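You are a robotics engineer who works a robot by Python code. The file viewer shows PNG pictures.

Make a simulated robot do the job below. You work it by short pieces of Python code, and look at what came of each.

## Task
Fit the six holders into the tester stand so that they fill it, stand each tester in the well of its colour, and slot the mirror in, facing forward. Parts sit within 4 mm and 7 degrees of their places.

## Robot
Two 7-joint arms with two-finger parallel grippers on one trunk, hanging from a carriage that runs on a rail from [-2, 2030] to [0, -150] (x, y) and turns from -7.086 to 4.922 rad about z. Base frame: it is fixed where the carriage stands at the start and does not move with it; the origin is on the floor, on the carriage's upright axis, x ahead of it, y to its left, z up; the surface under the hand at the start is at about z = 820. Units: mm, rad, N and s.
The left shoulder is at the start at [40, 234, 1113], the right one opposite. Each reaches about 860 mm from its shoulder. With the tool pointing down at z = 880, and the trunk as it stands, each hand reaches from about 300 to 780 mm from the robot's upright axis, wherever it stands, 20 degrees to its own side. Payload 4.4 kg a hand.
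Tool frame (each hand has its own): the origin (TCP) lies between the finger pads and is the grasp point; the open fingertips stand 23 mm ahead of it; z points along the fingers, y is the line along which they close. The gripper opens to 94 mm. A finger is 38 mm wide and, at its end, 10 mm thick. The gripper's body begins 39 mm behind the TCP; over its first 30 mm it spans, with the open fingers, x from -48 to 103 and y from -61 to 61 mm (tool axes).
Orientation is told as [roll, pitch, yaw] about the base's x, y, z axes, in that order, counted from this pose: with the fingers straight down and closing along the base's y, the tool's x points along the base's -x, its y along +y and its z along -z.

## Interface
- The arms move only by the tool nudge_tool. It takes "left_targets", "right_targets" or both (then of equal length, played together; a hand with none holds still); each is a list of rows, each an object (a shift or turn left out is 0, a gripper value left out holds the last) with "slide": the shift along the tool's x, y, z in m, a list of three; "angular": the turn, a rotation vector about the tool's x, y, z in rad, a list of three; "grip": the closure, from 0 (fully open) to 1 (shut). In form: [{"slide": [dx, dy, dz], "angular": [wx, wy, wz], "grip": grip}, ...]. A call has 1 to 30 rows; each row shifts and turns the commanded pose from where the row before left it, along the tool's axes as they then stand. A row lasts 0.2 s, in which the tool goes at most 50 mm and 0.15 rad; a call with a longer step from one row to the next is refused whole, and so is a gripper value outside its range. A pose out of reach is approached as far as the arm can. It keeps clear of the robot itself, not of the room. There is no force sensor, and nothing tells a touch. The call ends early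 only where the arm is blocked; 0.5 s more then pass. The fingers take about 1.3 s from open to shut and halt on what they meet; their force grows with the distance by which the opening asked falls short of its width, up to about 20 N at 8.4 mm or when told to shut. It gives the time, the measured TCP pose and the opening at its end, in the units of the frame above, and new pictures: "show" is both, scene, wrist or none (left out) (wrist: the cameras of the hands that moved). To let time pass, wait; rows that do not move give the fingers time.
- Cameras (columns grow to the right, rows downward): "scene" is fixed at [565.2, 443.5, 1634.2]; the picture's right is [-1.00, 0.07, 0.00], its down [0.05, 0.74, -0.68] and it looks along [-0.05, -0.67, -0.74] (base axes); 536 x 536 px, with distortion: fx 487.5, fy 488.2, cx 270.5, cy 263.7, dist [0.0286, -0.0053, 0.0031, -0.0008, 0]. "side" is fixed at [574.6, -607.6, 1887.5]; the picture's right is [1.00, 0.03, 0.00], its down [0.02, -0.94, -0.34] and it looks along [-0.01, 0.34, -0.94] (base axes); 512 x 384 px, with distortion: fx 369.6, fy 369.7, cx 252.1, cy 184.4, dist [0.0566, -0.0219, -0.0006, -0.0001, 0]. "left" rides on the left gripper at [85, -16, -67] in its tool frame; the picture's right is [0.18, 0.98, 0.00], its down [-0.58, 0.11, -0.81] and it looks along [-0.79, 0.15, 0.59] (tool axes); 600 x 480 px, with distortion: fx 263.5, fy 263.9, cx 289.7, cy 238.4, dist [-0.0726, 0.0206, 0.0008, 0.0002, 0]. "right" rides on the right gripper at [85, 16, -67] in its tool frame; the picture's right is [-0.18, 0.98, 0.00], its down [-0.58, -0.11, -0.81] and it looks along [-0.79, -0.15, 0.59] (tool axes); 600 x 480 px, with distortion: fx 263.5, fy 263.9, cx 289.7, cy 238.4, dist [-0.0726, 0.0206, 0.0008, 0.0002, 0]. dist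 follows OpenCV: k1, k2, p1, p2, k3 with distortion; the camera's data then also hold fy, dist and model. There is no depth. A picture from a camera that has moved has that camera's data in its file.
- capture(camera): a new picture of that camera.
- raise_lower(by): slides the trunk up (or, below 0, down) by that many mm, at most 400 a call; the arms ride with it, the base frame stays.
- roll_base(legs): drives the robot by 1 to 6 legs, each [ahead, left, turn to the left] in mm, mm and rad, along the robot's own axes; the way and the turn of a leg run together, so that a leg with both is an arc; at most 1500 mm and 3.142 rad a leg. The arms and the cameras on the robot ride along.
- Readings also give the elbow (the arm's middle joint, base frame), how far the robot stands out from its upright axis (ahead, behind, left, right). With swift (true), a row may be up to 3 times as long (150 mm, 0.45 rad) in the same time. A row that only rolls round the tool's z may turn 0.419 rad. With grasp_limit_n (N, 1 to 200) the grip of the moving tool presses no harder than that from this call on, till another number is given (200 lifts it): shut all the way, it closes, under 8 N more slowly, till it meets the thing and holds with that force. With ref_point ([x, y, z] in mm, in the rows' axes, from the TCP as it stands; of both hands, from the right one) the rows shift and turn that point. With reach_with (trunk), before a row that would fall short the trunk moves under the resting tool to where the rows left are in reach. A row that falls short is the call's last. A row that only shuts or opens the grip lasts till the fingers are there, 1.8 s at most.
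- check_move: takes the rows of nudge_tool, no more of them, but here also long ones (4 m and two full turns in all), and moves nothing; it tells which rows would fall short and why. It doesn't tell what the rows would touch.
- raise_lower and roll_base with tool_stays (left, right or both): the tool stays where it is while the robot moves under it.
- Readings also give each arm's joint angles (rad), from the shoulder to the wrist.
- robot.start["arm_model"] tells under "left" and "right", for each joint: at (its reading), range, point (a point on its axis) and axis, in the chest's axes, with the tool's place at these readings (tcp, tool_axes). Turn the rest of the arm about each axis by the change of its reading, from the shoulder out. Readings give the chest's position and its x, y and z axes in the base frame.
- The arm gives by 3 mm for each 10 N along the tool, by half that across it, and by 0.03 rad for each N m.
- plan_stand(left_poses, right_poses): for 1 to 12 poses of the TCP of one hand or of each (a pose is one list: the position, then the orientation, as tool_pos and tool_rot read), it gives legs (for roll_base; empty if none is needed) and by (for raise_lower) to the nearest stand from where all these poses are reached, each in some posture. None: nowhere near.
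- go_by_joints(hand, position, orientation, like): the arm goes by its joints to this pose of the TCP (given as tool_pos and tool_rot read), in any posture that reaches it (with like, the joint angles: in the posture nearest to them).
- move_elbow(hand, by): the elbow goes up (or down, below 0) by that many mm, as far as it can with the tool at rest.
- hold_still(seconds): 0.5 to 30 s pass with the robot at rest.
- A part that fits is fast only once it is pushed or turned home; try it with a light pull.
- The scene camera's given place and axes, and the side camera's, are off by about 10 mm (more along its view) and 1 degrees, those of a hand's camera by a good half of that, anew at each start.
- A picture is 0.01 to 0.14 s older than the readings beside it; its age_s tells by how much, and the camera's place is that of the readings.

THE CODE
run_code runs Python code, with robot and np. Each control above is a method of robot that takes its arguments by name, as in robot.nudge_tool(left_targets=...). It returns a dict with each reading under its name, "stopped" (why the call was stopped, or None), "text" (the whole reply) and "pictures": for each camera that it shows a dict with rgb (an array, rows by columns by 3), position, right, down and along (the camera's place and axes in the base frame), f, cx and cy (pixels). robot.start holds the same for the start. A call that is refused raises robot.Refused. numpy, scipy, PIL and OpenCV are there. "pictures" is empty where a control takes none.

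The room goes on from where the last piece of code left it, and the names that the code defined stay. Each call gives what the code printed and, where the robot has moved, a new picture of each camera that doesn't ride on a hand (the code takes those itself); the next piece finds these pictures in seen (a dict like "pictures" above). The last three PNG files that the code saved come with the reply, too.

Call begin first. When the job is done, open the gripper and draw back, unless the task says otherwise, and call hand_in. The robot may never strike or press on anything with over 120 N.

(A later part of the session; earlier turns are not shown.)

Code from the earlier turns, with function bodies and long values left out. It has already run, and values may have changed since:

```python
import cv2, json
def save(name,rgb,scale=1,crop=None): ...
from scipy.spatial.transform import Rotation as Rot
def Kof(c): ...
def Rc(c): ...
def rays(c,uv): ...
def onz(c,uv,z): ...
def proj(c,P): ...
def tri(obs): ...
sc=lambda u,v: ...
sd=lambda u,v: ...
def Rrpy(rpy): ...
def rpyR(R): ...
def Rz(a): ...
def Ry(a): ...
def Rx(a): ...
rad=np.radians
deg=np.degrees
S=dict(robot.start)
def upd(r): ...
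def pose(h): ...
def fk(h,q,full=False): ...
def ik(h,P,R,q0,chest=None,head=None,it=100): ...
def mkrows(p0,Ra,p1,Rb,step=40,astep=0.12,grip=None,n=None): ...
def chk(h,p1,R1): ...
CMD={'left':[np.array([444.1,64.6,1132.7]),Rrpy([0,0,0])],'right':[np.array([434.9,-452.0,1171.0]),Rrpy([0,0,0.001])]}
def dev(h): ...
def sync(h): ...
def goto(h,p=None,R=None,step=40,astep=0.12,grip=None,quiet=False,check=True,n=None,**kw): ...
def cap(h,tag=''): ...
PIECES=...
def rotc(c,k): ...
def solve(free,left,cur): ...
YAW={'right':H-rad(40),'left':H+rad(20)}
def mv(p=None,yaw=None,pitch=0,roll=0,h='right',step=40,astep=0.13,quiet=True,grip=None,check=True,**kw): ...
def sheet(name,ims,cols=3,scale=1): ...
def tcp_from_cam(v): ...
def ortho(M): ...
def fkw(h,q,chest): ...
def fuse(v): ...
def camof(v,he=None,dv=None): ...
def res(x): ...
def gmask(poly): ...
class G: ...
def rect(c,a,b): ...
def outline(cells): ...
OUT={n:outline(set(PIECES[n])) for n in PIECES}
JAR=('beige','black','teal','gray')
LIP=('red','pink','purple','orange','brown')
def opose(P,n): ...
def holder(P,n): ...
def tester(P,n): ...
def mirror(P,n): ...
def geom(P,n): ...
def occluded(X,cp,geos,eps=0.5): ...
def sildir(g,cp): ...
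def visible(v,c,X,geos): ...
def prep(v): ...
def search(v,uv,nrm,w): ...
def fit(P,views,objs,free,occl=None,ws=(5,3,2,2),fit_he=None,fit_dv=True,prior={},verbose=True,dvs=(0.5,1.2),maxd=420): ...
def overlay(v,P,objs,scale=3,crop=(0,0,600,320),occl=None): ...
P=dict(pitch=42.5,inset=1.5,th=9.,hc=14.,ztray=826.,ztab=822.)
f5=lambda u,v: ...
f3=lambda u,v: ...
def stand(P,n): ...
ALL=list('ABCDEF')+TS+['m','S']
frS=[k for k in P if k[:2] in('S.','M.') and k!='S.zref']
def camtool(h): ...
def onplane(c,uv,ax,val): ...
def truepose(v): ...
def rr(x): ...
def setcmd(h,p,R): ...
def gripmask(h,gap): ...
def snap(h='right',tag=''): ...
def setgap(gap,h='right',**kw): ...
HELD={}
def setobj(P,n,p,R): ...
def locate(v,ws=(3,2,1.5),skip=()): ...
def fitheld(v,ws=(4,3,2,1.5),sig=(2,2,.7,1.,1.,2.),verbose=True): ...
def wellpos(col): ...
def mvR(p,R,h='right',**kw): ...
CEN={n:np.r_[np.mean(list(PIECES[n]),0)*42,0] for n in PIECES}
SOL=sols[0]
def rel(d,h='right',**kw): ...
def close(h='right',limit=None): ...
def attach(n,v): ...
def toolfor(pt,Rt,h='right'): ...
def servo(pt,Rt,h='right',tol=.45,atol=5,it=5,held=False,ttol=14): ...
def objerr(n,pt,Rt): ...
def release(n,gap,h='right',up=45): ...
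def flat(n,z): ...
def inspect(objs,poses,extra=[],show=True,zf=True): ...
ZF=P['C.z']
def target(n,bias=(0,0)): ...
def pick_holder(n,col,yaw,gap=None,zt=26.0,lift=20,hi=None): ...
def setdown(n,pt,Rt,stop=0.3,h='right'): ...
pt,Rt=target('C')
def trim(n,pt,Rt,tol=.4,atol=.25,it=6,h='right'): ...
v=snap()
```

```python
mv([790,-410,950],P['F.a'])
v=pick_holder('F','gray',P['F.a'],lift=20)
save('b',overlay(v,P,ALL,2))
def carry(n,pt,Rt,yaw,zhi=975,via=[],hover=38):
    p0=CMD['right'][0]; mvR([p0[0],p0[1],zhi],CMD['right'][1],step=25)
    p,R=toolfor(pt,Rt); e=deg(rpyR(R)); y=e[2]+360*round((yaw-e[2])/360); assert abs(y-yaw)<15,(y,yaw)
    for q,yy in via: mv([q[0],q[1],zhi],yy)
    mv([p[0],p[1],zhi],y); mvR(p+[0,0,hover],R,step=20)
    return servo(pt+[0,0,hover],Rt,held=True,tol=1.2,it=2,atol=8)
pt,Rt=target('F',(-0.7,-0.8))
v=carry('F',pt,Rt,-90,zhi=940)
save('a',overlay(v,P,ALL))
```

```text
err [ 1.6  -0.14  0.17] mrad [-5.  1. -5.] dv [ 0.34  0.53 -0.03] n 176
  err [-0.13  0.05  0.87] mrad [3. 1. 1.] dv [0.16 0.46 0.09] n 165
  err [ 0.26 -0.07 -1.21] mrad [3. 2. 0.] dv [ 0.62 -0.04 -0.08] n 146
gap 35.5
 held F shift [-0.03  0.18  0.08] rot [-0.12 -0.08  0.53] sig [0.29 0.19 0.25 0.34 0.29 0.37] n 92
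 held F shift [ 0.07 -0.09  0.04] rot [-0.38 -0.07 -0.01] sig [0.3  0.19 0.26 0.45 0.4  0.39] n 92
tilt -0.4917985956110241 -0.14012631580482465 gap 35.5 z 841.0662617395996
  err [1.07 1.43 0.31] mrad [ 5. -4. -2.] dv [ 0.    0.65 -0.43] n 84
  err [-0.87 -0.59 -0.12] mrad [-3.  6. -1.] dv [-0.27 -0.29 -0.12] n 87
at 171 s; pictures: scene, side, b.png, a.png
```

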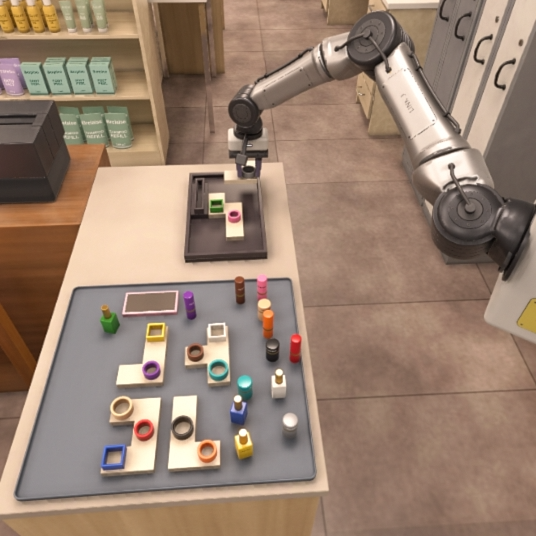

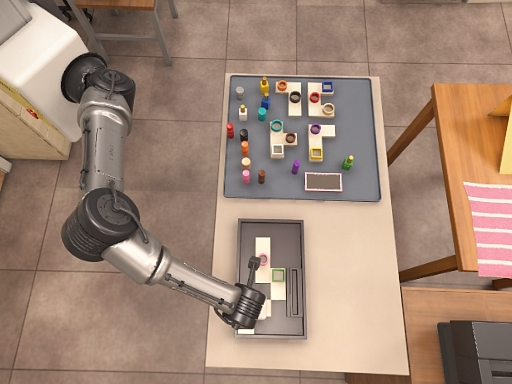

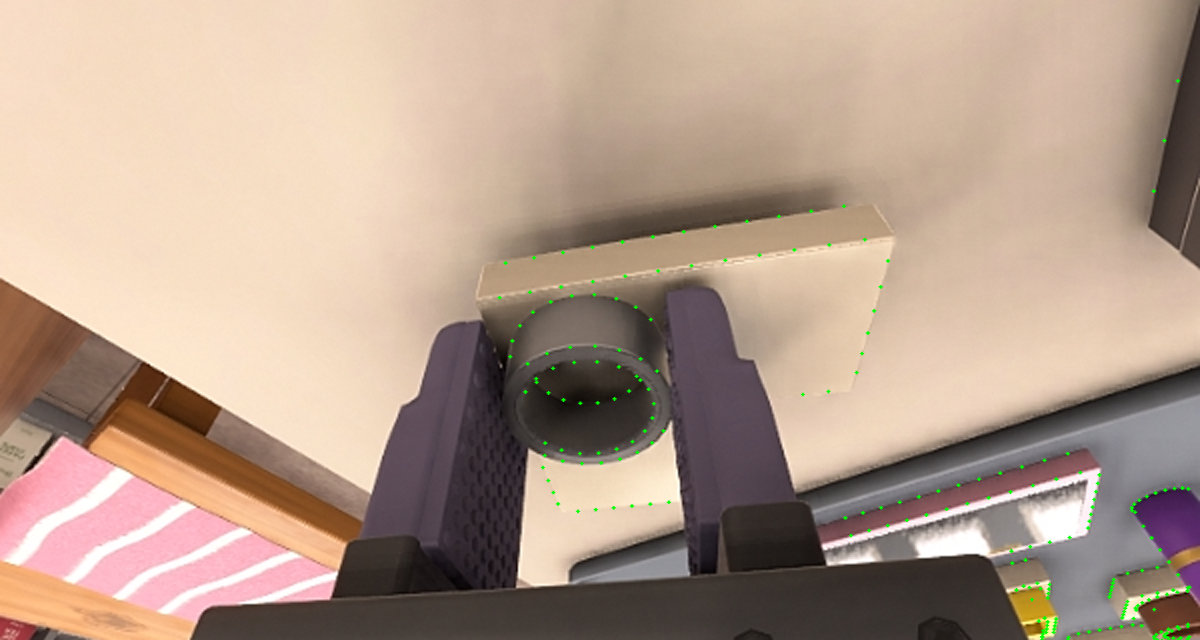

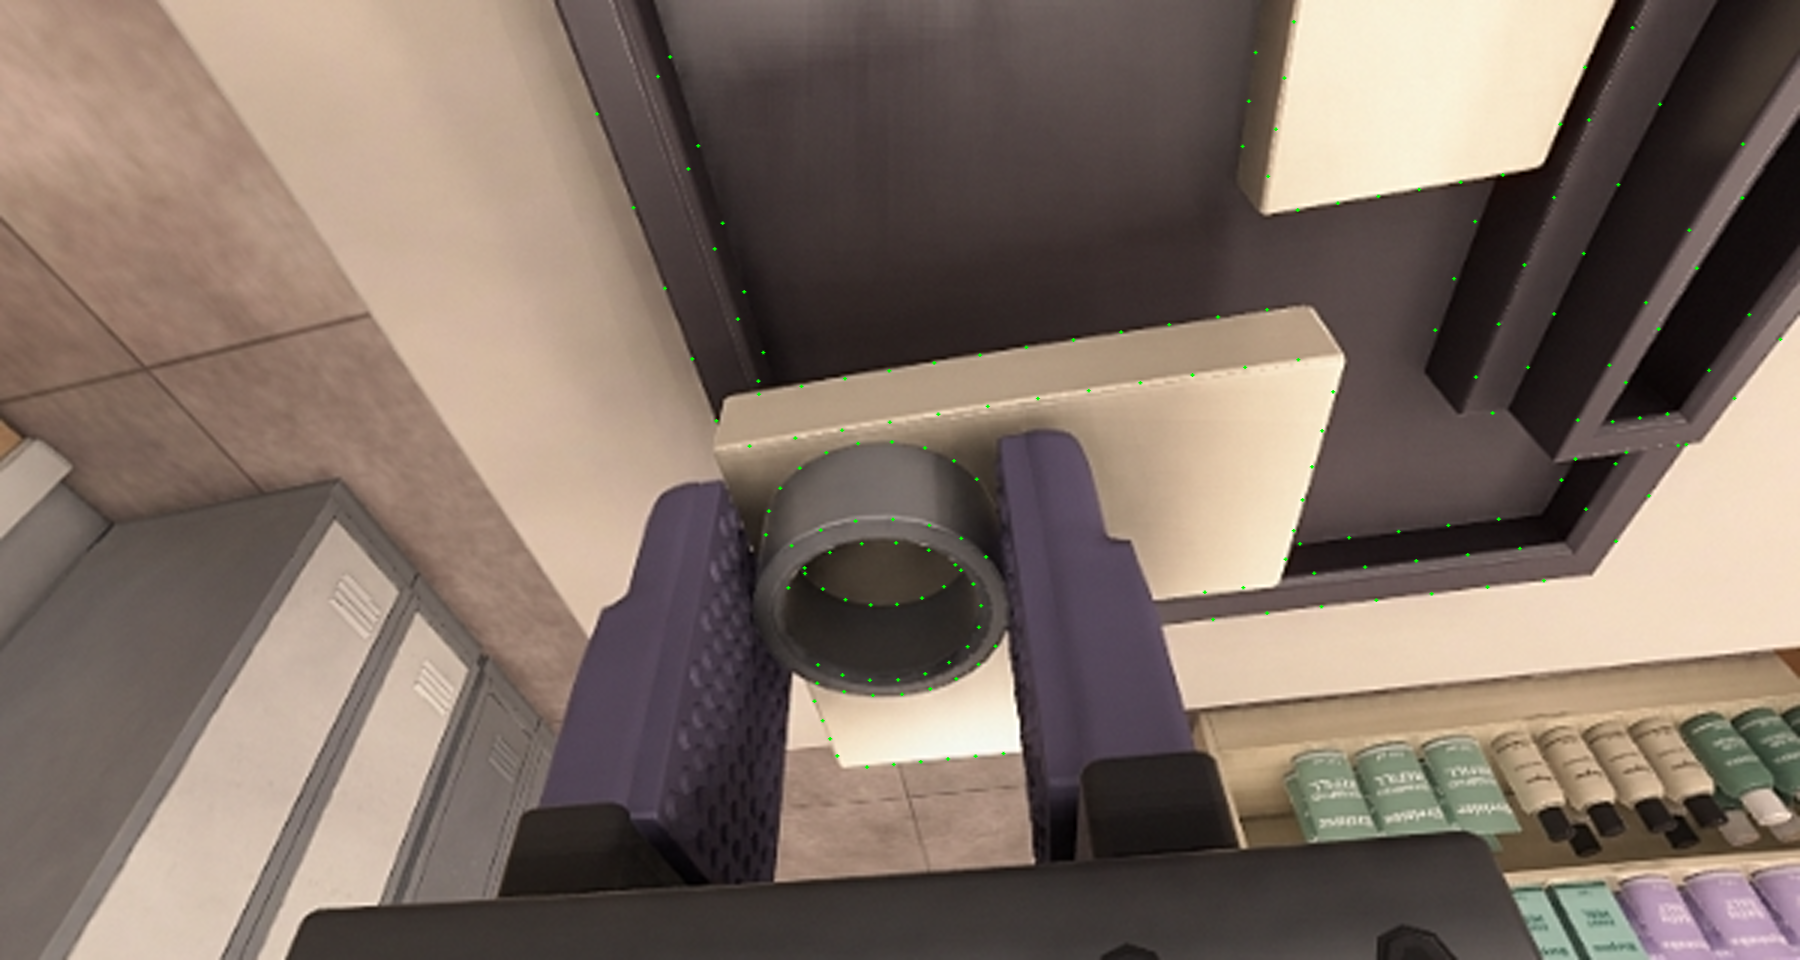

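```python
def letgo(n,gap,h='right',up=45):
    setgap(gap,h); v=snap(h); locate(v); HELD.pop(h); flat(n,ZF)
    rel([0,0,up],step=12,h=h)
rel([1.5,1.5,-21],step=10); v=snap(); locate(v); print(objerr('F',pt,Rt))
rel([0,0,-14],step=5); v=snap(); locate(v); print(objerr('F',pt,Rt))
v=servo(pt+[0,0,2],Rt,held=True,tol=.6,it=3)
print(setdown('F',pt,Rt)); trim('F',pt,Rt,tol=.6,atol=.35,it=3)
letgo('F',45); setgap(94)
vs=inspect(['F','C'],[((570,-560,950),-90),((560,-570,960),0),((590,-580,960),90)],zf=False)
print(objerr('F',*target('F')),objerr('C',*target('C')))
```

```text
(array([ 2.09,  1.93, 16.95]), array([ 0.23, -0.35,  0.1 ]))
(array([2.18, 2.78, 1.85]), array([ 0.2 , -0.29,  0.13]))
  err [-2.2  -2.89  0.04] mrad [-4.  6. -1.] dv [-0.35 -0.34  0.43] n 82
  err [ 0.21  0.   -0.54] mrad [-4. -0. -4.] dv [-0.11  0.02 -0.02] n 73
  down [-0.12 -0.1   2.01] [0.13 0.02 0.3 ] dev [-0.83 -0.12  0.24]
  NOT SINKING
(array([-0.12, -0.1 ,  2.01]), array([0.13, 0.02, 0.3 ]))
  trim [-0.38  0.22  0.04] [ 0.14 -0.03  0.16] dev [-0.56  0.66  0.04]
n 1279 median |r| 0.192 last step 0.04
(array([-0.84, -0.62,  0.  ]), array([0.  , 0.  , 0.04])) (array([-0.46, -0.82,  0.  ]), array([0.  , 0.  , 0.74]))
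at 187 s; pictures: scene, side, a.png
```

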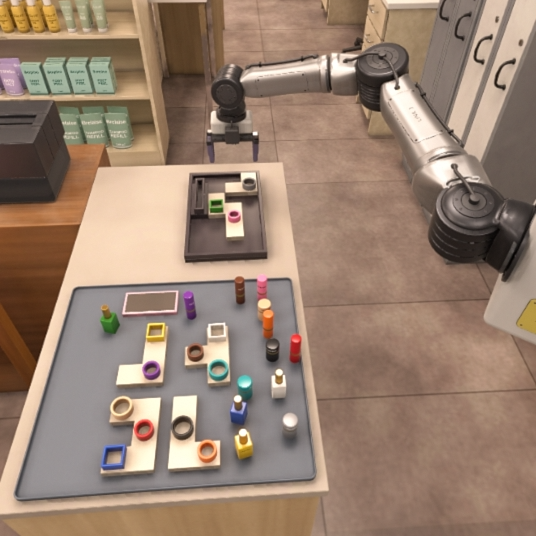

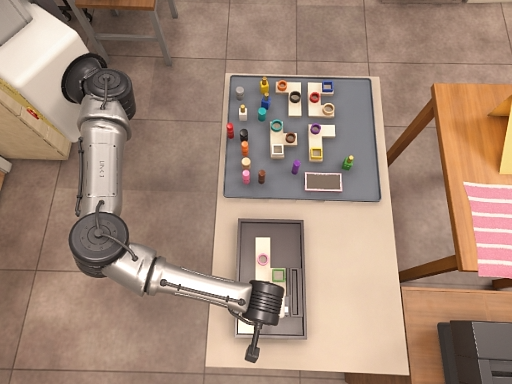

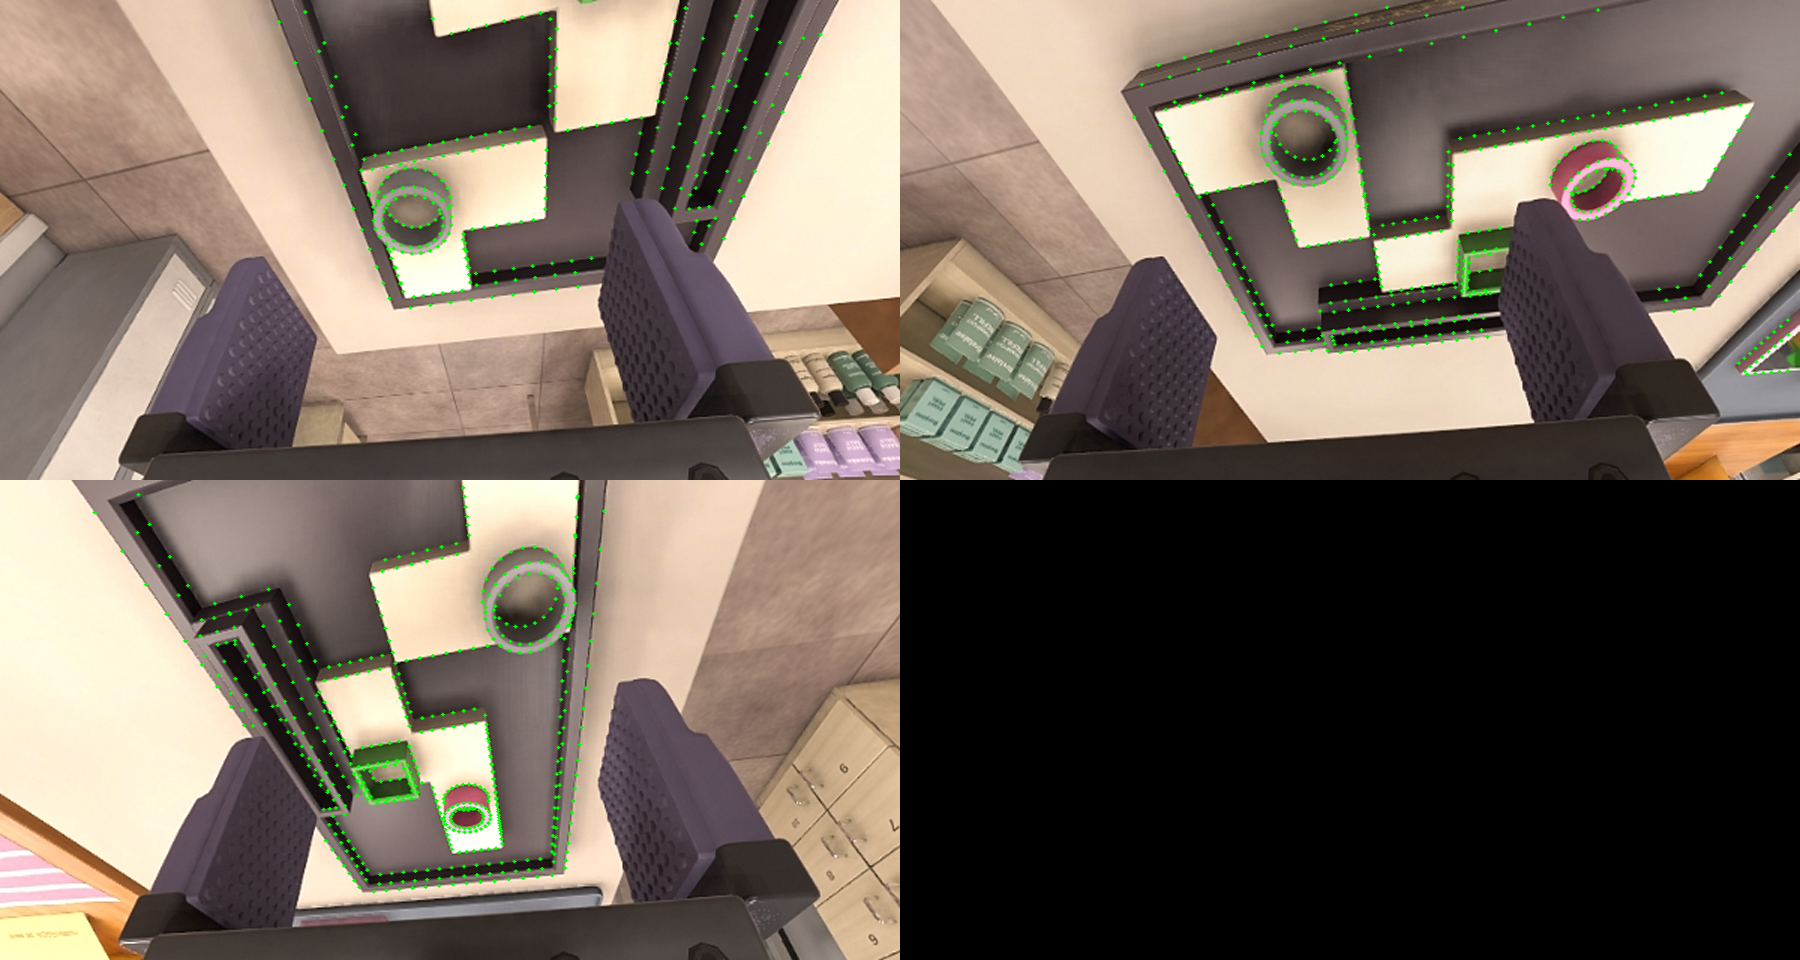

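```python
for p,y in [((600,-500,950),90),((590,-470,950),0),((600,-450,950),-90),((620,-470,950),-170),((620,-540,950),-170)]:
    try: mv(p,y); vs.append(snap(tag='inspect'))
    except RuntimeError as e: print(e)
Q=dict(P)
ks=['C.x','C.y','C.a','C.z','F.x','F.y','F.a','F.z','inset','th','hc']+frS
sg,_=fit(Q,vs,['C','F','S'],ks,occl=ALL,ws=(2,1.5,1.5,1.2),maxd=300)
print({k:(round(float(P[k]),2),round(float(Q[k]),2)) for k in ks})
print(np.array([v['dv'] for v in vs]))
save('a',overlay(vs[3],Q,ALL,4,(100,0,500,250)));save('b',overlay(vs[5],Q,ALL,4,(100,0,500,250)))
```

```text
n 3332 median |r| 0.177 last step 0.04
{'C.x': (633.4, 633.3), 'C.y': (-415.91, -415.67), 'C.a': (-178.56, -178.66), 'C.z': (833.11, 833.41), 'F.x': (551.94, 551.68), 'F.y': (-585.05, -584.8), 'F.a': (-89.26, -89.27), 'F.z': (833.11, 833.3), 'inset': (0.9, 0.77), 'th': (12.86, 12.63), 'hc': (16.11, 16.17), 'S.x': (614.76, 614.53), 'S.y': (-499.66, -499.29), 'S.a': (0.7, 0.69), 'S.ia': (84.67, 84.38), 'S.ib': (147.64, 147.34), 'S.w': (9.7, 10.02), 'S.h': (23.28, 23.3), 'S.f': (10.89, 11.4), 'M.cx': (63.01, 63.08), 'M.cy': (-41.93, -42.07), 'M.oa': (11.65, 11.47), 'M.ob': (61.48, 61.22), 'M.ia': (6.02, 6.04), 'M.ib': (55.83, 56.13), 'M.h': (43.68, 43.32), 'M.bh': (27.5, 26.82), 'M.ba': (20.24, 19.89), 'M.bb': (62.05, 62.05), 'S.ch': (2.1, 1.61), 'M.ch': (1.56, 1.47), 'M.fl': (27.25, 27.3)}
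[[-0.07  0.15 -0.07  0.13  0.07  0.06]
 [ 0.07 -0.31  0.16  0.28 -0.02 -0.32]
 [-0.38  0.11 -0.04  0.07  0.33  0.13]
 [-0.02 -0.16  0.12  0.22 -0.06  0.14]
 [-0.02 -0.26 -0.12 -0.21  0.02 -0.27]
 [-0.04  0.3   0.12  0.15 -0.18  0.59]
 [ 0.31  0.07 -0.4   0.07 -0.27 -0.21]
 [ 0.15  0.1   0.22  0.36 -0.15 -0.02]]
at 198 s; pictures: scene, side, a.png, b.png
```

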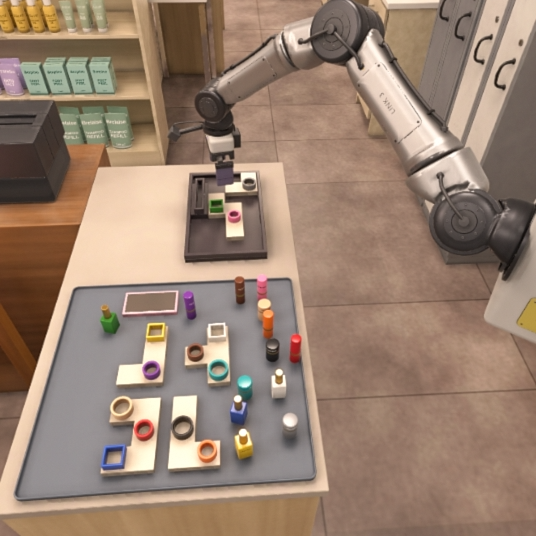

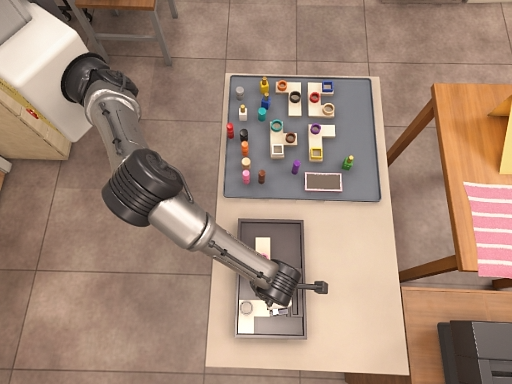

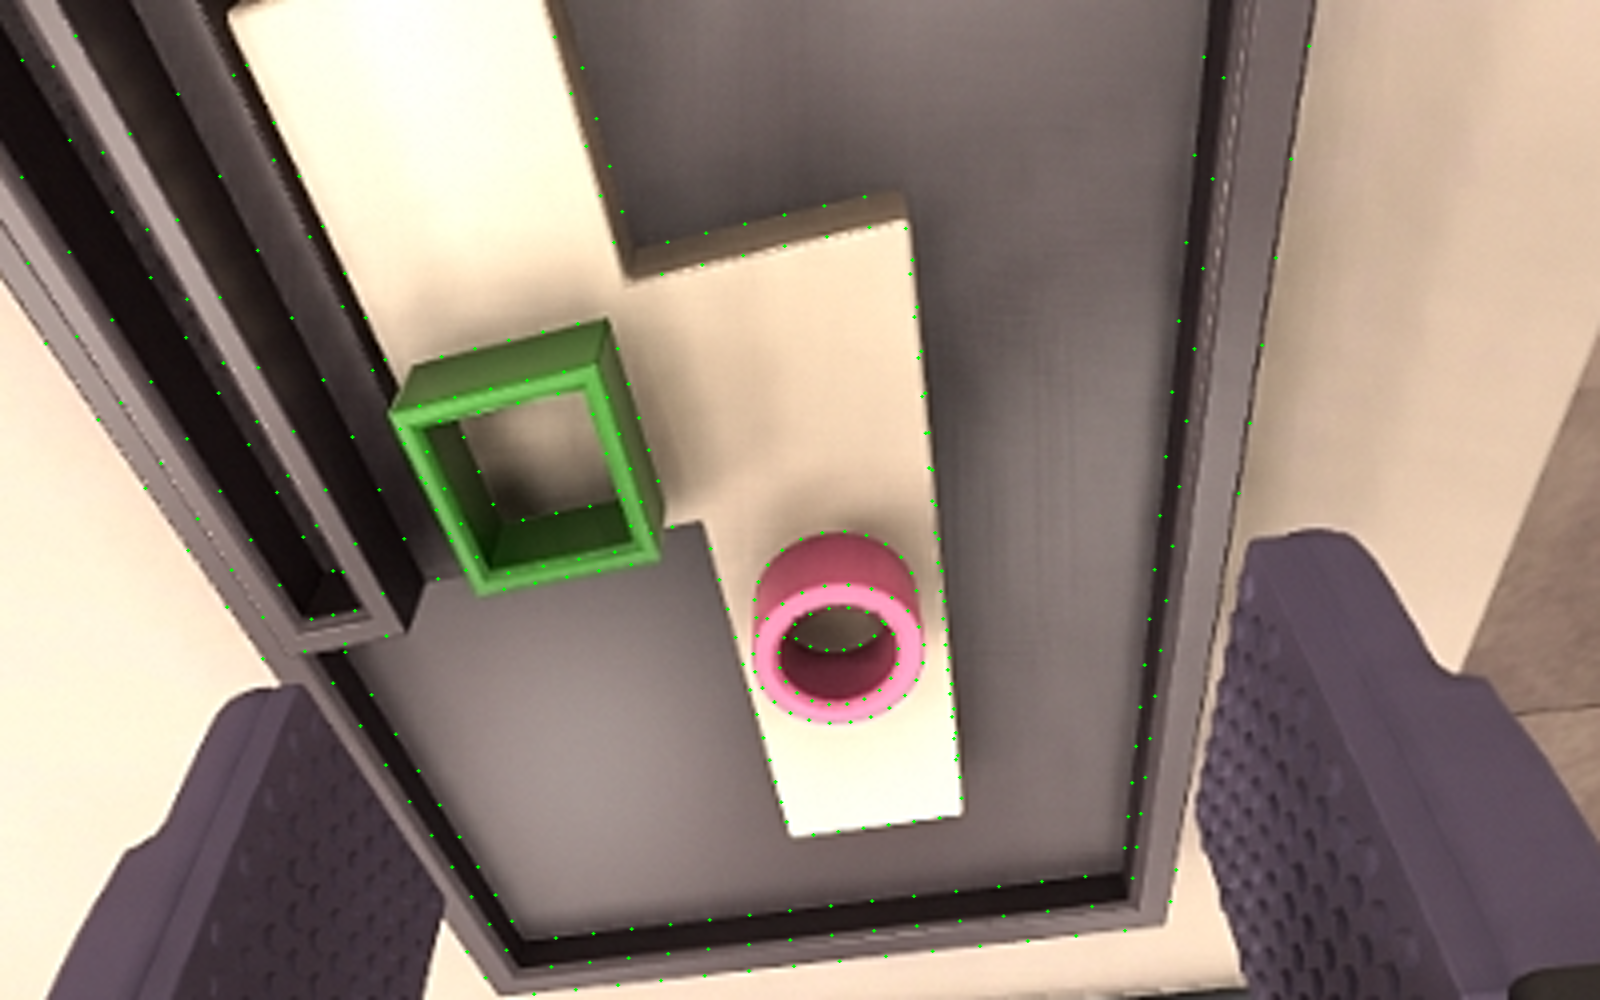

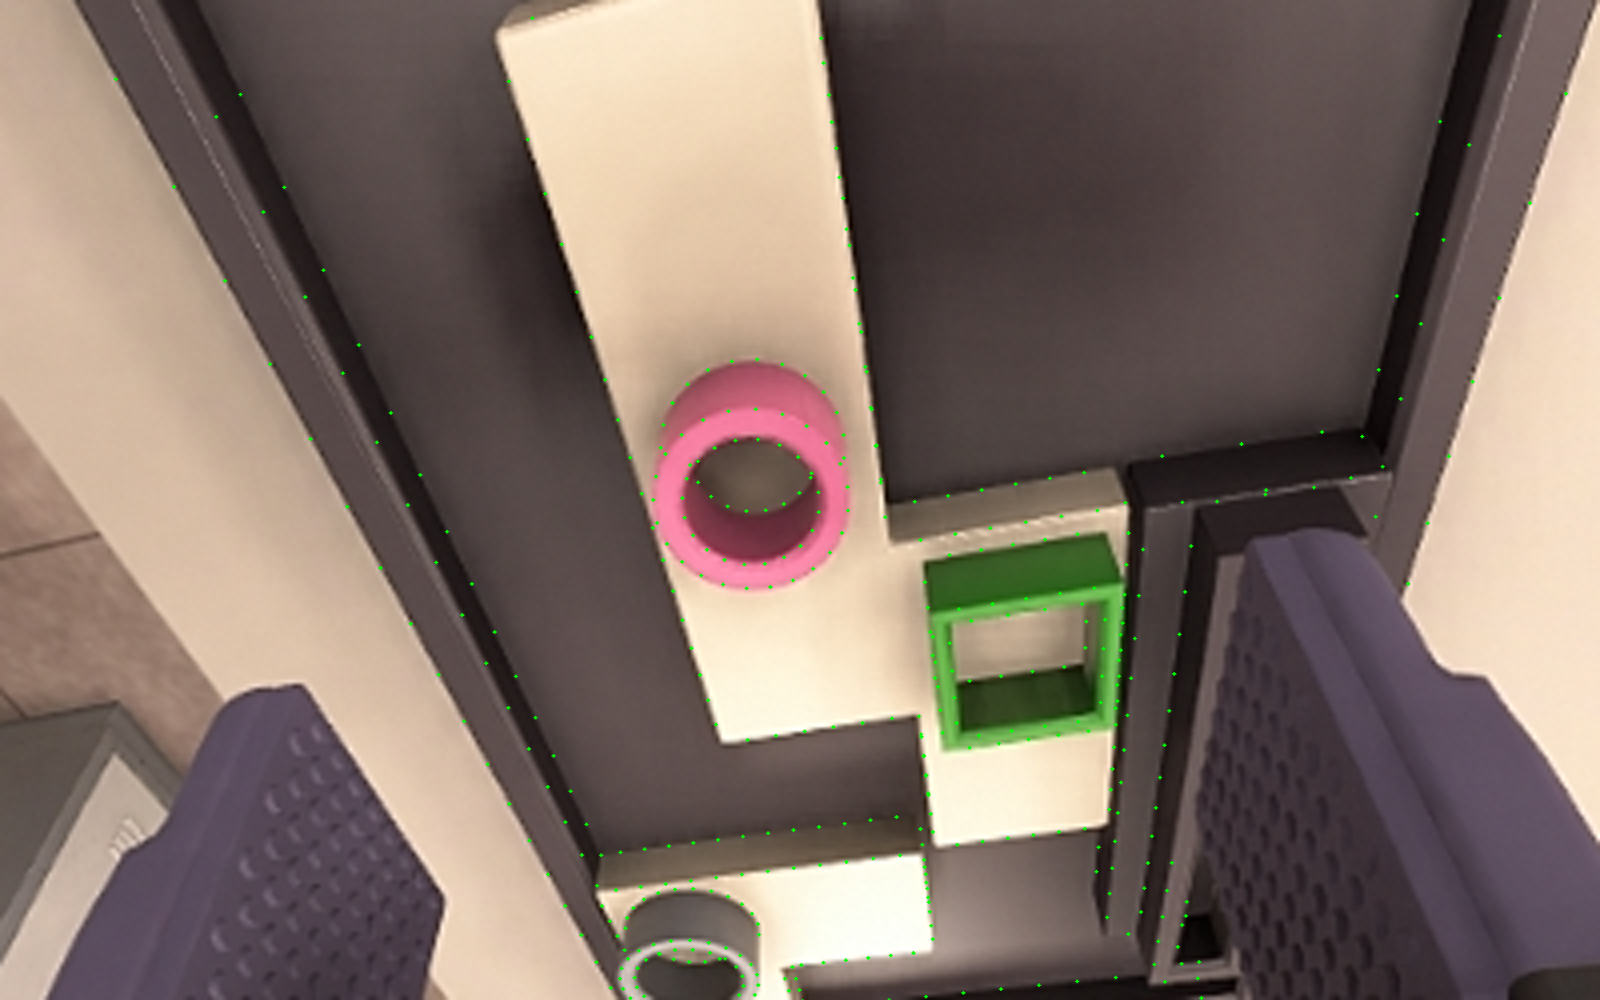

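```python
P.update(Q); ZF=833.3; P['inset']=0.85
def chestT(): return np.array(S['chest position'],float),ortho(np.array(S['chest axes'],float).T)
def base(legs,**kw):
    c0,C0=chestT(); h0=np.arctan2(C0[1,0],C0[0,0])
    r=upd(robot.roll_base(legs=legs,**kw)); c1,C1=chestT(); h1=np.arctan2(C1[1,0],C1[0,0]); dR=Rz(h1-h0); c0[2]=c1[2]=0
    for h in CMD:
        YAW[h]+=h1-h0; setcmd(h,c1+dR@(CMD[h][0]-c0),dR@CMD[h][1]); print(h,CMD[h][0],dev(h))
    print(S['robot x, y, heading'],deg(h1))
def leg(dy,turn):
    c,C=chestT(); d=C.T@np.array([0,dy,0]); return [[float(d[0]),float(d[1]),0],[0,0,float(rad(turn))]]
mv([640,-400,1000],0)
base(leg(-35,-12))
def polyw(n,p,R):
    o,ins=OUT[n]; pts=o*42+ins*P['inset']; return (np.c_[pts,np.zeros(len(pts))]@R.T+p)[:,:2]
def dense(poly,k=6):
    return np.vstack([poly[i]+(poly[(i+1)%len(poly)]-poly[i])*np.linspace(0,1,k,endpoint=False)[:,None] for i in range(len(poly))])
def sdist(pts,poly):
    c=poly.astype(np.float32).reshape(-1,1,2); return np.array([-cv2.pointPolygonTest(c,(float(x),float(y)),True) for x,y in pts])
PLACED=['C','F']
def clear(n,p,R):
    a=polyw(n,p,R); out={}; ps,Rs=opose(P,'S'); W=lambda q:(np.c_[q,np.zeros(len(q))]@Rs.T+ps)[:,:2]
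    for o in PLACED+['blk']:
        if o==n: continue
        b=W(np.array(rect((63,-42),20.1,62.1))) if o=='blk' else polyw(o,*opose(P,o))
        d=min(sdist(dense(a),b).min(),sdist(dense(b),a).min())
        if d<6: out[o]=round(float(d),2)
    l=(np.c_[a,np.zeros(len(a))]-ps)@Rs
    for k,d in(('x-',l[:,0].min()+P['S.ia']),('x+',P['S.ia']-l[:,0].max()),('y-',l[:,1].min()+P['S.ib']),('y+',P['S.ib']-l[:,1].max())):
        if d<6: out[k]=round(float(d),2)
    return out
for n in PLACED: print(n,objerr(n,*target(n)),clear(n,*opose(P,n)))
for n,b in(('A',(-1,-.8)),('D',(-.2,-.9)),('B',(-.9,0)),('E',(0,0))): print(n,b,clear(n,*target(n,b)))
```

```text
left [ 117.46  367.69 1133.  ] (array([ 0.44,  1.21, -1.2 ]), array([-0., -0.,  0.]))
right [ 547.72 -559.24 1000.  ] (array([0.28, 0.64, 1.1 ]), array([-0., -0., -0.]))
[-2.7, -54.9, 0.759] 43.41572247206713
C (array([-0.44, -0.9 ,  0.11]), array([0.  , 0.  , 0.66])) {'F': 3.42, 'blk': 1.3}
F (array([-0.86, -0.75,  0.  ]), array([0.  , 0.  , 0.04])) {'C': 3.42, 'x-': 0.34, 'y-': 0.42}
A (-1, -0.8) {'C': 1.18, 'F': 1.6, 'x-': 0.23}
D (-0.2, -0.9) {'C': 1.77, 'F': 1.87, 'blk': 1.95, 'x+': 1.43, 'y-': 0.29}
B (-0.9, 0) {'C': 1.15, 'x-': 0.33, 'y+': 1.19}
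E (0, 0) {'C': 2.08, 'blk': 1.75, 'x+': 1.23, 'y+': 1.19}
at 205 s; pictures: scene, side
```

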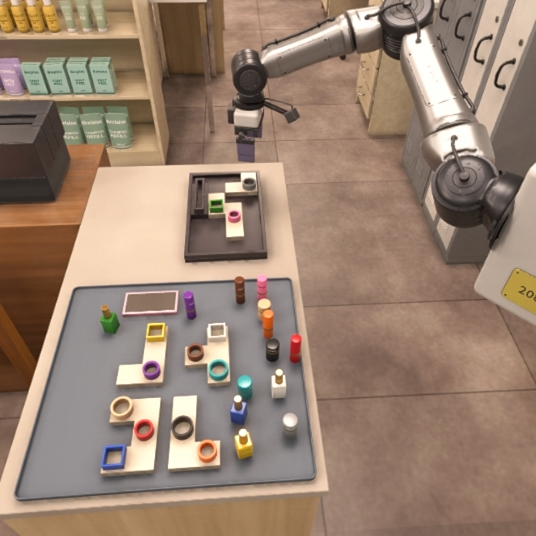

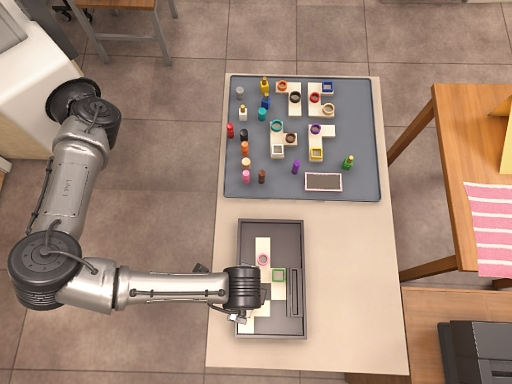

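```python
mv([660,-250,1000],40); mv([684,65,975],90.1)
v=pick_holder('A','black',90+P['A.a'],lift=22)
pt,Rt=target('A',(-1.3,-.9)); Rt=Rz(rad(0.2))@Rt
v=carry('A',pt,Rt,-90,via=[((640,-330),-40)],hover=36)
save('a',overlay(v,P,ALL))
```

```text
err [-0.62 -0.8   0.11] mrad [ 3. -2. -2.] dv [ 0.08 -0.16 -0.73] n 396
  err [-1.49 -1.5  -3.19] mrad [ 3. -1. -1.] dv [ 0.33  0.09 -0.05] n 339
  err [-0.4  -0.28 -0.62] mrad [ 2. -1. -2.] dv [-0.17  0.34 -0.3 ] n 334
gap 35.5
 held A shift [ 0.25 -0.15 -0.03] rot [-0.05 -0.1  -0.05] sig [0.14 0.18 0.24 0.22 0.29 0.16] n 96
 held A shift [0.01 0.03 0.  ] rot [-0.02 -0.03 -0.03] sig [0.14 0.18 0.26 0.25 0.35 0.16] n 96
tilt -0.07239697765674542 -0.20340111335692854 gap 35.5 z 846.9661077002011
  err [-0.79 -1.98  0.54] mrad [ 4. -1. -0.] dv [-0.22 -0.13 -0.13] n 281
  err [ 0.22  0.37 -0.39] mrad [ 4. -1. -1.] dv [-0.2   0.43 -0.28] n 279
at 227 s; pictures: scene, side, a.png
```

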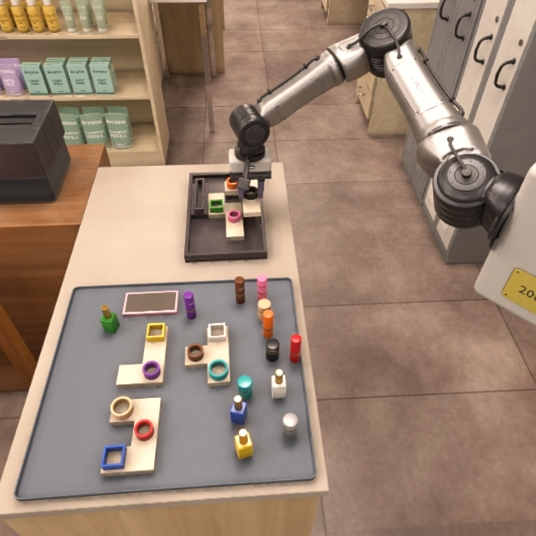

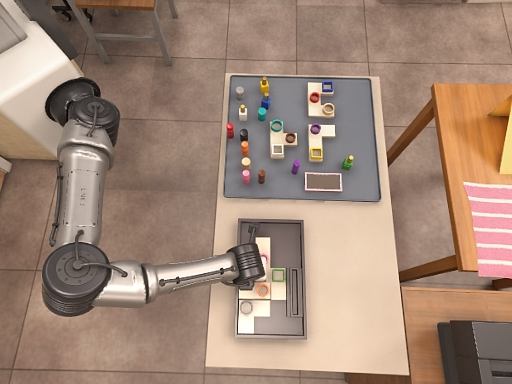

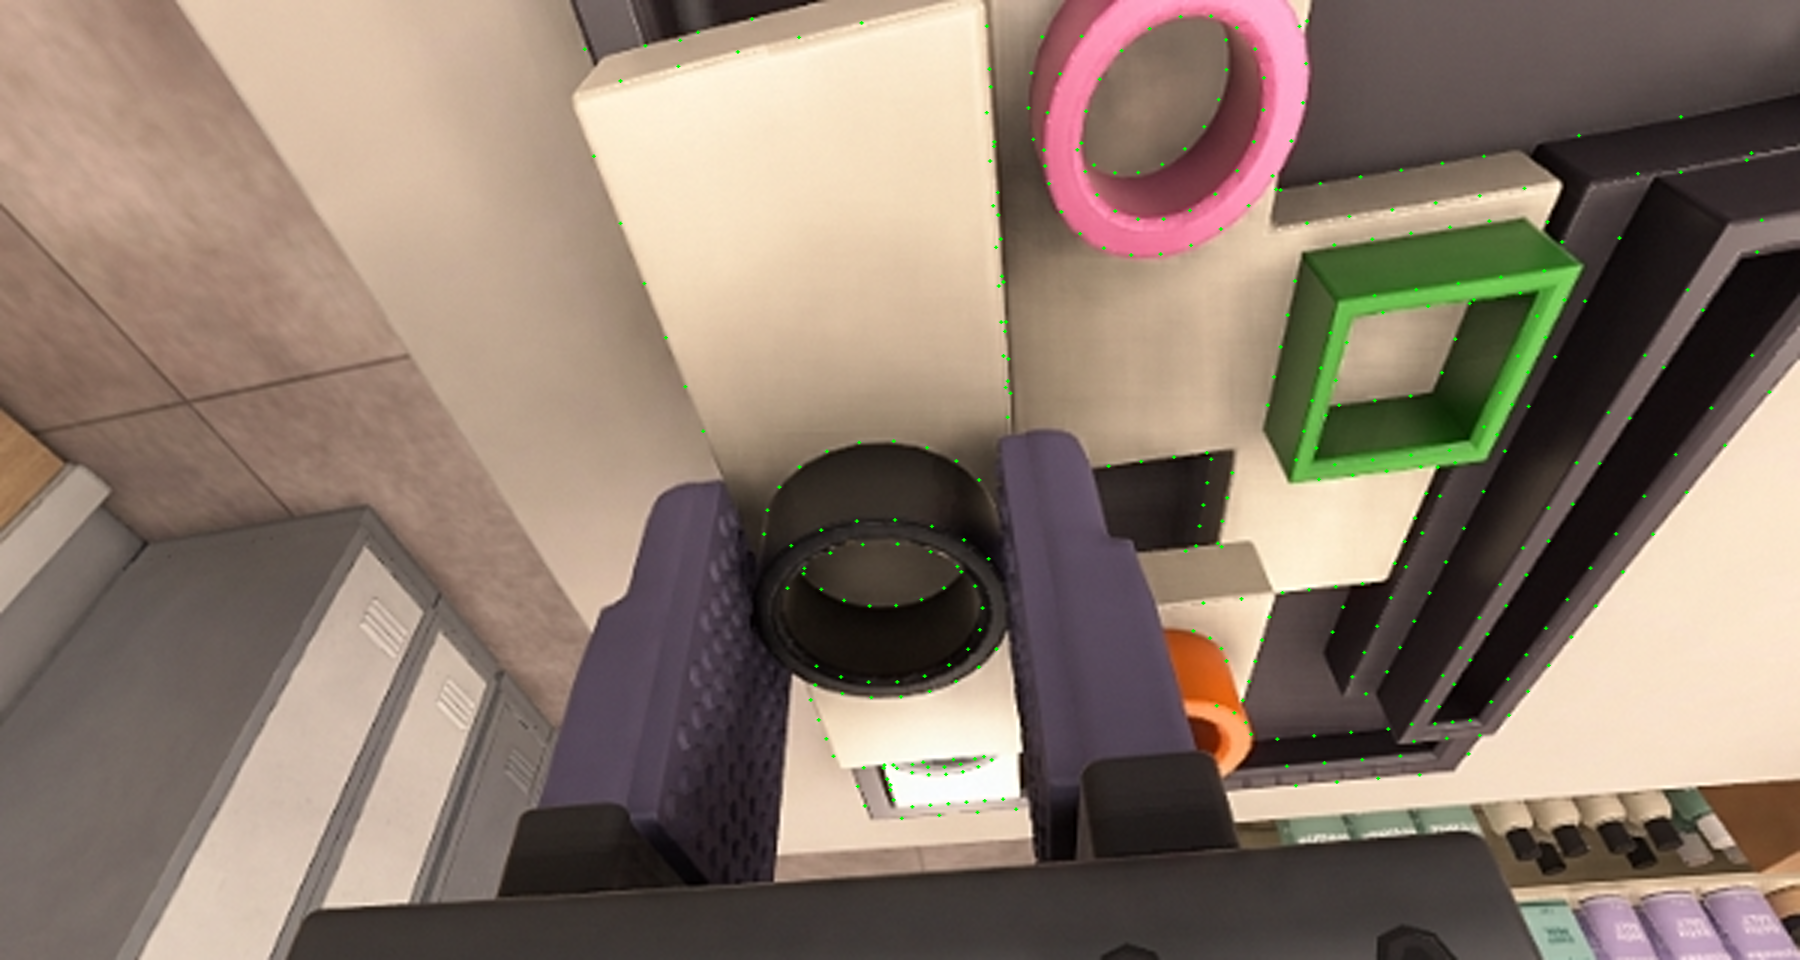

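```python
def heldslip(v):
    h=v['h']; old=HELD[h]; fitheld(v,ws=(4,3,2,1.5),sig=(1.5,1.5,1.5,2,2,1.5),verbose=False); new=HELD[h]; ref=CEN.get(old[0],np.zeros(3))
    d=(new[1]+new[2]@ref)-(old[1]+old[2]@ref); a=deg(Rot.from_matrix(new[2]@old[2].T).as_rotvec())
    if np.linalg.norm(d)<1.0 and np.linalg.norm(a)<1.0: HELD[h]=old; return False
    print('  SLIP',d,a); return True
def lower(n,pt,Rt,levels,h='right',gain=.6):
    for z in levels:
        e,a_=objerr(n,pt,Rt); c=-gain*e[:2]*(np.abs(e[:2])>.3)
        rel([c[0],c[1],z-e[2]],step=3,h=h); v=snap(h); s=heldslip(v); locate(v); e,a_=objerr(n,pt,Rt)
        print('  z',z,'err',e,a_,'dev',dev(h)[0],clear(n,*opose(P,n)) if n in PIECES else '')
        if s or e[2]-z>2.6: print('  HELD UP'); return v,False
    return v,True
rel([0,0,-19],step=7)
v=servo(pt+[0,0,16],Rt,held=True,tol=.5,it=4,atol=4,ttol=10); print(clear('A',*opose(P,'A')))
v,ok=lower('A',pt,Rt,[12.5,9.5,6,3,0.5])
save('a',overlay(v,P,ALL))
```

```text
err [ 0.59  0.88 -2.79] mrad [ 4. -2. -2.] dv [-0.26  0.01 -0.2 ] n 305
  err [ 0.61 -0.6  -0.19] mrad [-6. -1. -2.] dv [-0.14 -0.47  0.31] n 304
  err [-0.3  -0.47  0.13] mrad [-4. -2. -2.] dv [-0.43  0.03  0.07] n 301
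  err [-0.05  0.57 -0.86] mrad [ 3. -1. -2.] dv [ 0.01  0.19 -0.67] n 299
  err [0.2  0.64 0.52] mrad [ 4. -3. -2.] dv [ 0.18  0.53 -0.15] n 299
{'C': 1.97, 'F': 0.66, 'x-': -0.47}
  z 12.5 err [ 0.11  0.45 13.19] [-0.29  0.16  0.06] dev [1.19 1.68 2.57] {'C': 0.88, 'F': 1.77, 'x-': -0.1}
  z 9.5 err [0.87 0.63 8.21] [-0.23  0.14  0.1 ] dev [ 0.49  1.75 -0.04] {'C': 0.71, 'F': 1.92, 'x-': 0.62}
  z 6 err [ 0.72 -0.23  6.67] [-0.25  0.14  0.08] dev [0.9  1.43 1.37] {'C': 1.49, 'F': 1.06, 'x-': 0.48}
  z 3 err [ 0.53 -0.04  2.95] [-0.1   0.02 -0.18] dev [1.54 1.13 1.84] {'C': 1.34, 'F': 1.37, 'x-': 0.62}
  z 0.5 err [ 0.64 -0.16  0.85] [-0.11 -0.09 -0.24] dev [1.86 1.53 2.19] {'C': 1.16, 'F': 1.19, 'x-': 0.72}
at 233 s; pictures: scene, side, a.png
```

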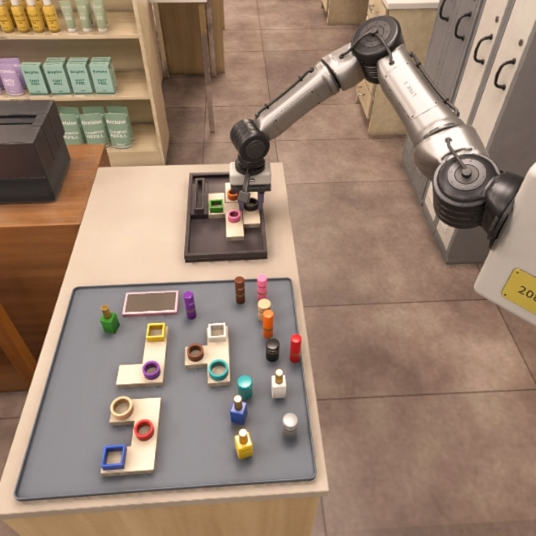

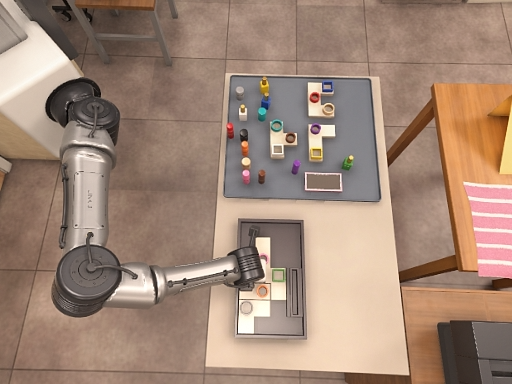

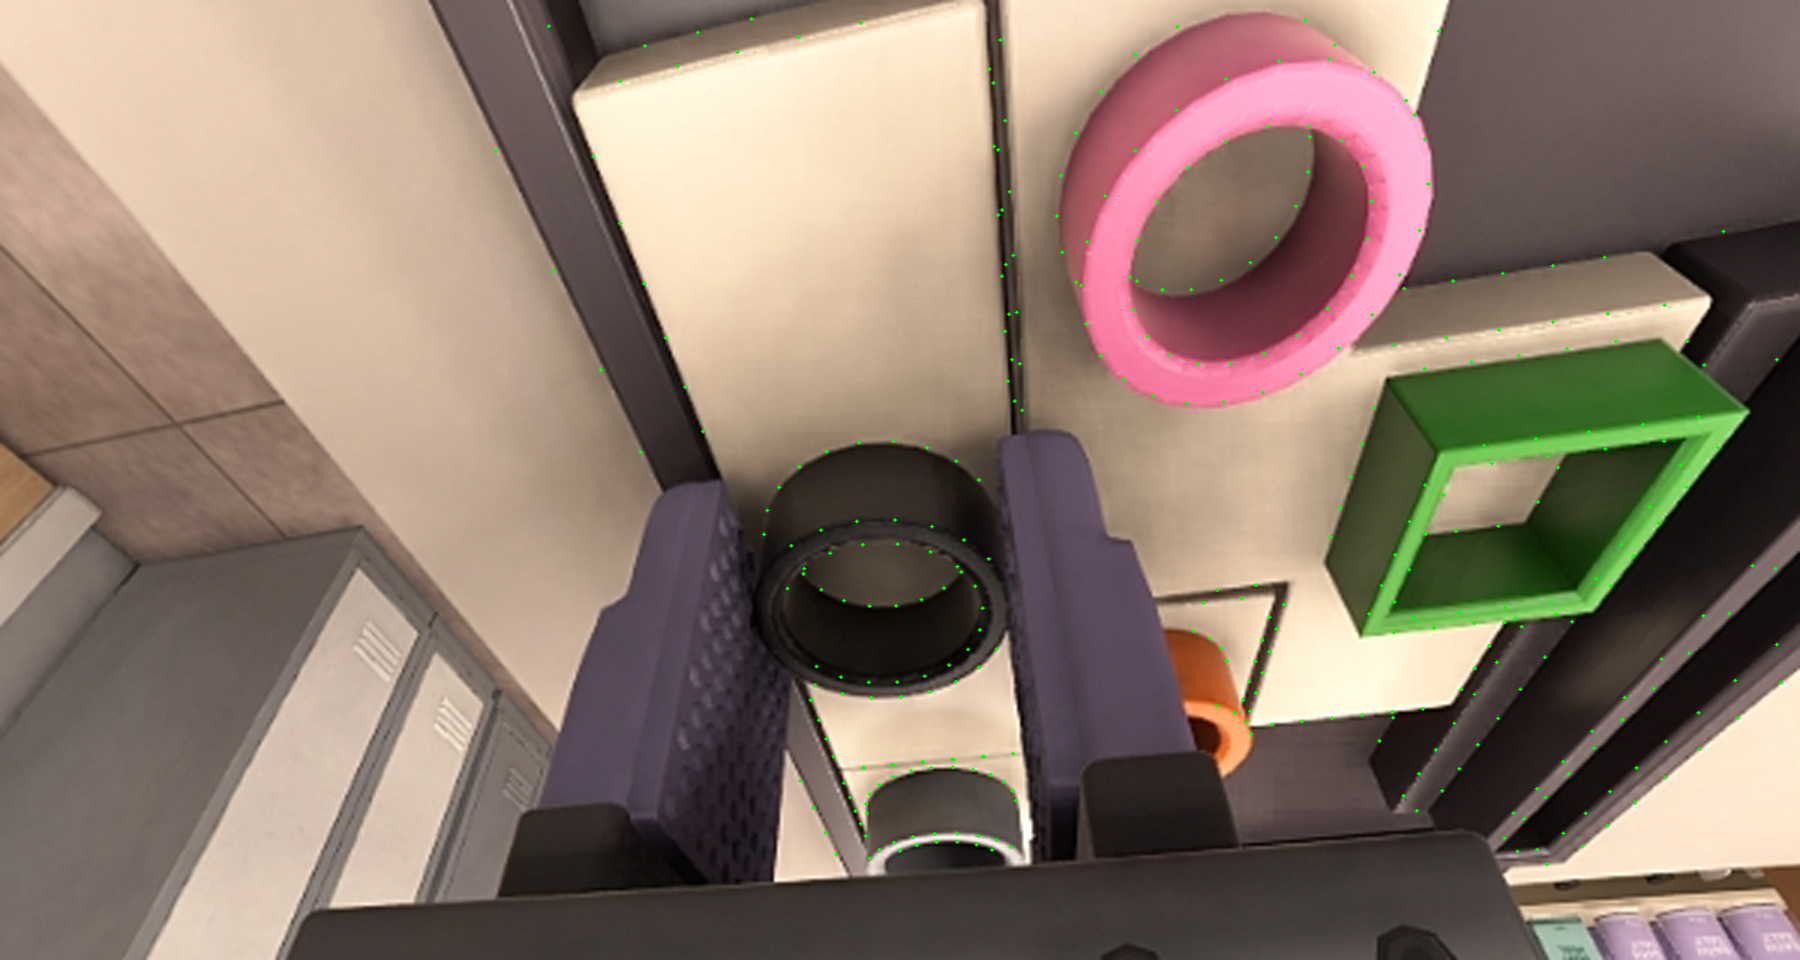

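```python
letgo('A',45); setgap(94); PLACED.append('A')
vs=inspect(PLACED,[((590,-500,950),-90),((580,-570,950),0),((620,-570,950),90)],zf=False,show=False)
for n in PLACED: print(n,objerr(n,*target(n)),clear(n,*opose(P,n)))
mv([660,-300,990],0); mv([670,-81,975],-88)
v=pick_holder('D','brown',-90+P['D.a'],lift=22)
pt,Rt=target('D',(-0.1,-0.9)); print(clear('D',pt,Rt))
v=carry('D',pt,Rt,0,via=[((640,-330),-40)],hover=40)
save('a',overlay(v,P,ALL))
```

```text
n 1783 median |r| 0.225 last step 0.02
C (array([-0.32, -0.94,  0.11]), array([0.  , 0.  , 0.73])) {'F': 3.56, 'A': 1.51, 'blk': 1.08}
F (array([-0.68, -0.96,  0.  ]), array([0.  , 0.  , 0.03])) {'C': 3.56, 'A': 1.4, 'x-': 0.52, 'y-': 0.22}
A (array([-0.8 , -1.24,  0.  ]), array([0.  , 0.  , 0.07])) {'C': 1.51, 'F': 1.4, 'x-': 0.33}
  err [ 0.01 -1.91 -1.03] mrad [ 3.  1. -2.] dv [-0.13 -0.24 -0.36] n 574
  err [-0.45 -0.07 -0.5 ] mrad [ 2.  1. -1.] dv [-0.2  -0.08 -0.51] n 569
  err [-1.65  0.03 -3.48] mrad [ 1.  0. -1.] dv [-0.19  0.14 -0.37] n 482
  err [-0.18 -0.04  0.27] mrad [ 2.  0. -2.] dv [ 0.19  0.09 -0.28] n 461
gap 30.2
 held D shift [0.63 0.13 0.17] rot [ 0.24  0.08 -0.08] sig [0.37 0.17 0.24 0.23 0.27 0.24] n 160
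 held D shift [0.03 0.07 0.12] rot [ 0.04  0.1  -0.06] sig [0.36 0.18 0.25 0.25 0.3  0.23] n 159
tilt 0.3236811939140966 0.03228229877032862 gap 30.2 z 846.9543318359869
{'C': 1.74, 'F': 1.66, 'A': 2.75, 'blk': 1.85, 'x+': 1.33, 'y-': 0.29}
  err [-0.58 -1.78 -0.99] mrad [-1.  0.  2.] dv [-0.26 -0.43  0.14] n 231
  err [-0.32  0.55 -1.22] mrad [-0.  0.  2.] dv [0.26 0.36 0.21] n 231
at 265 s; pictures: scene, side, a.png
```

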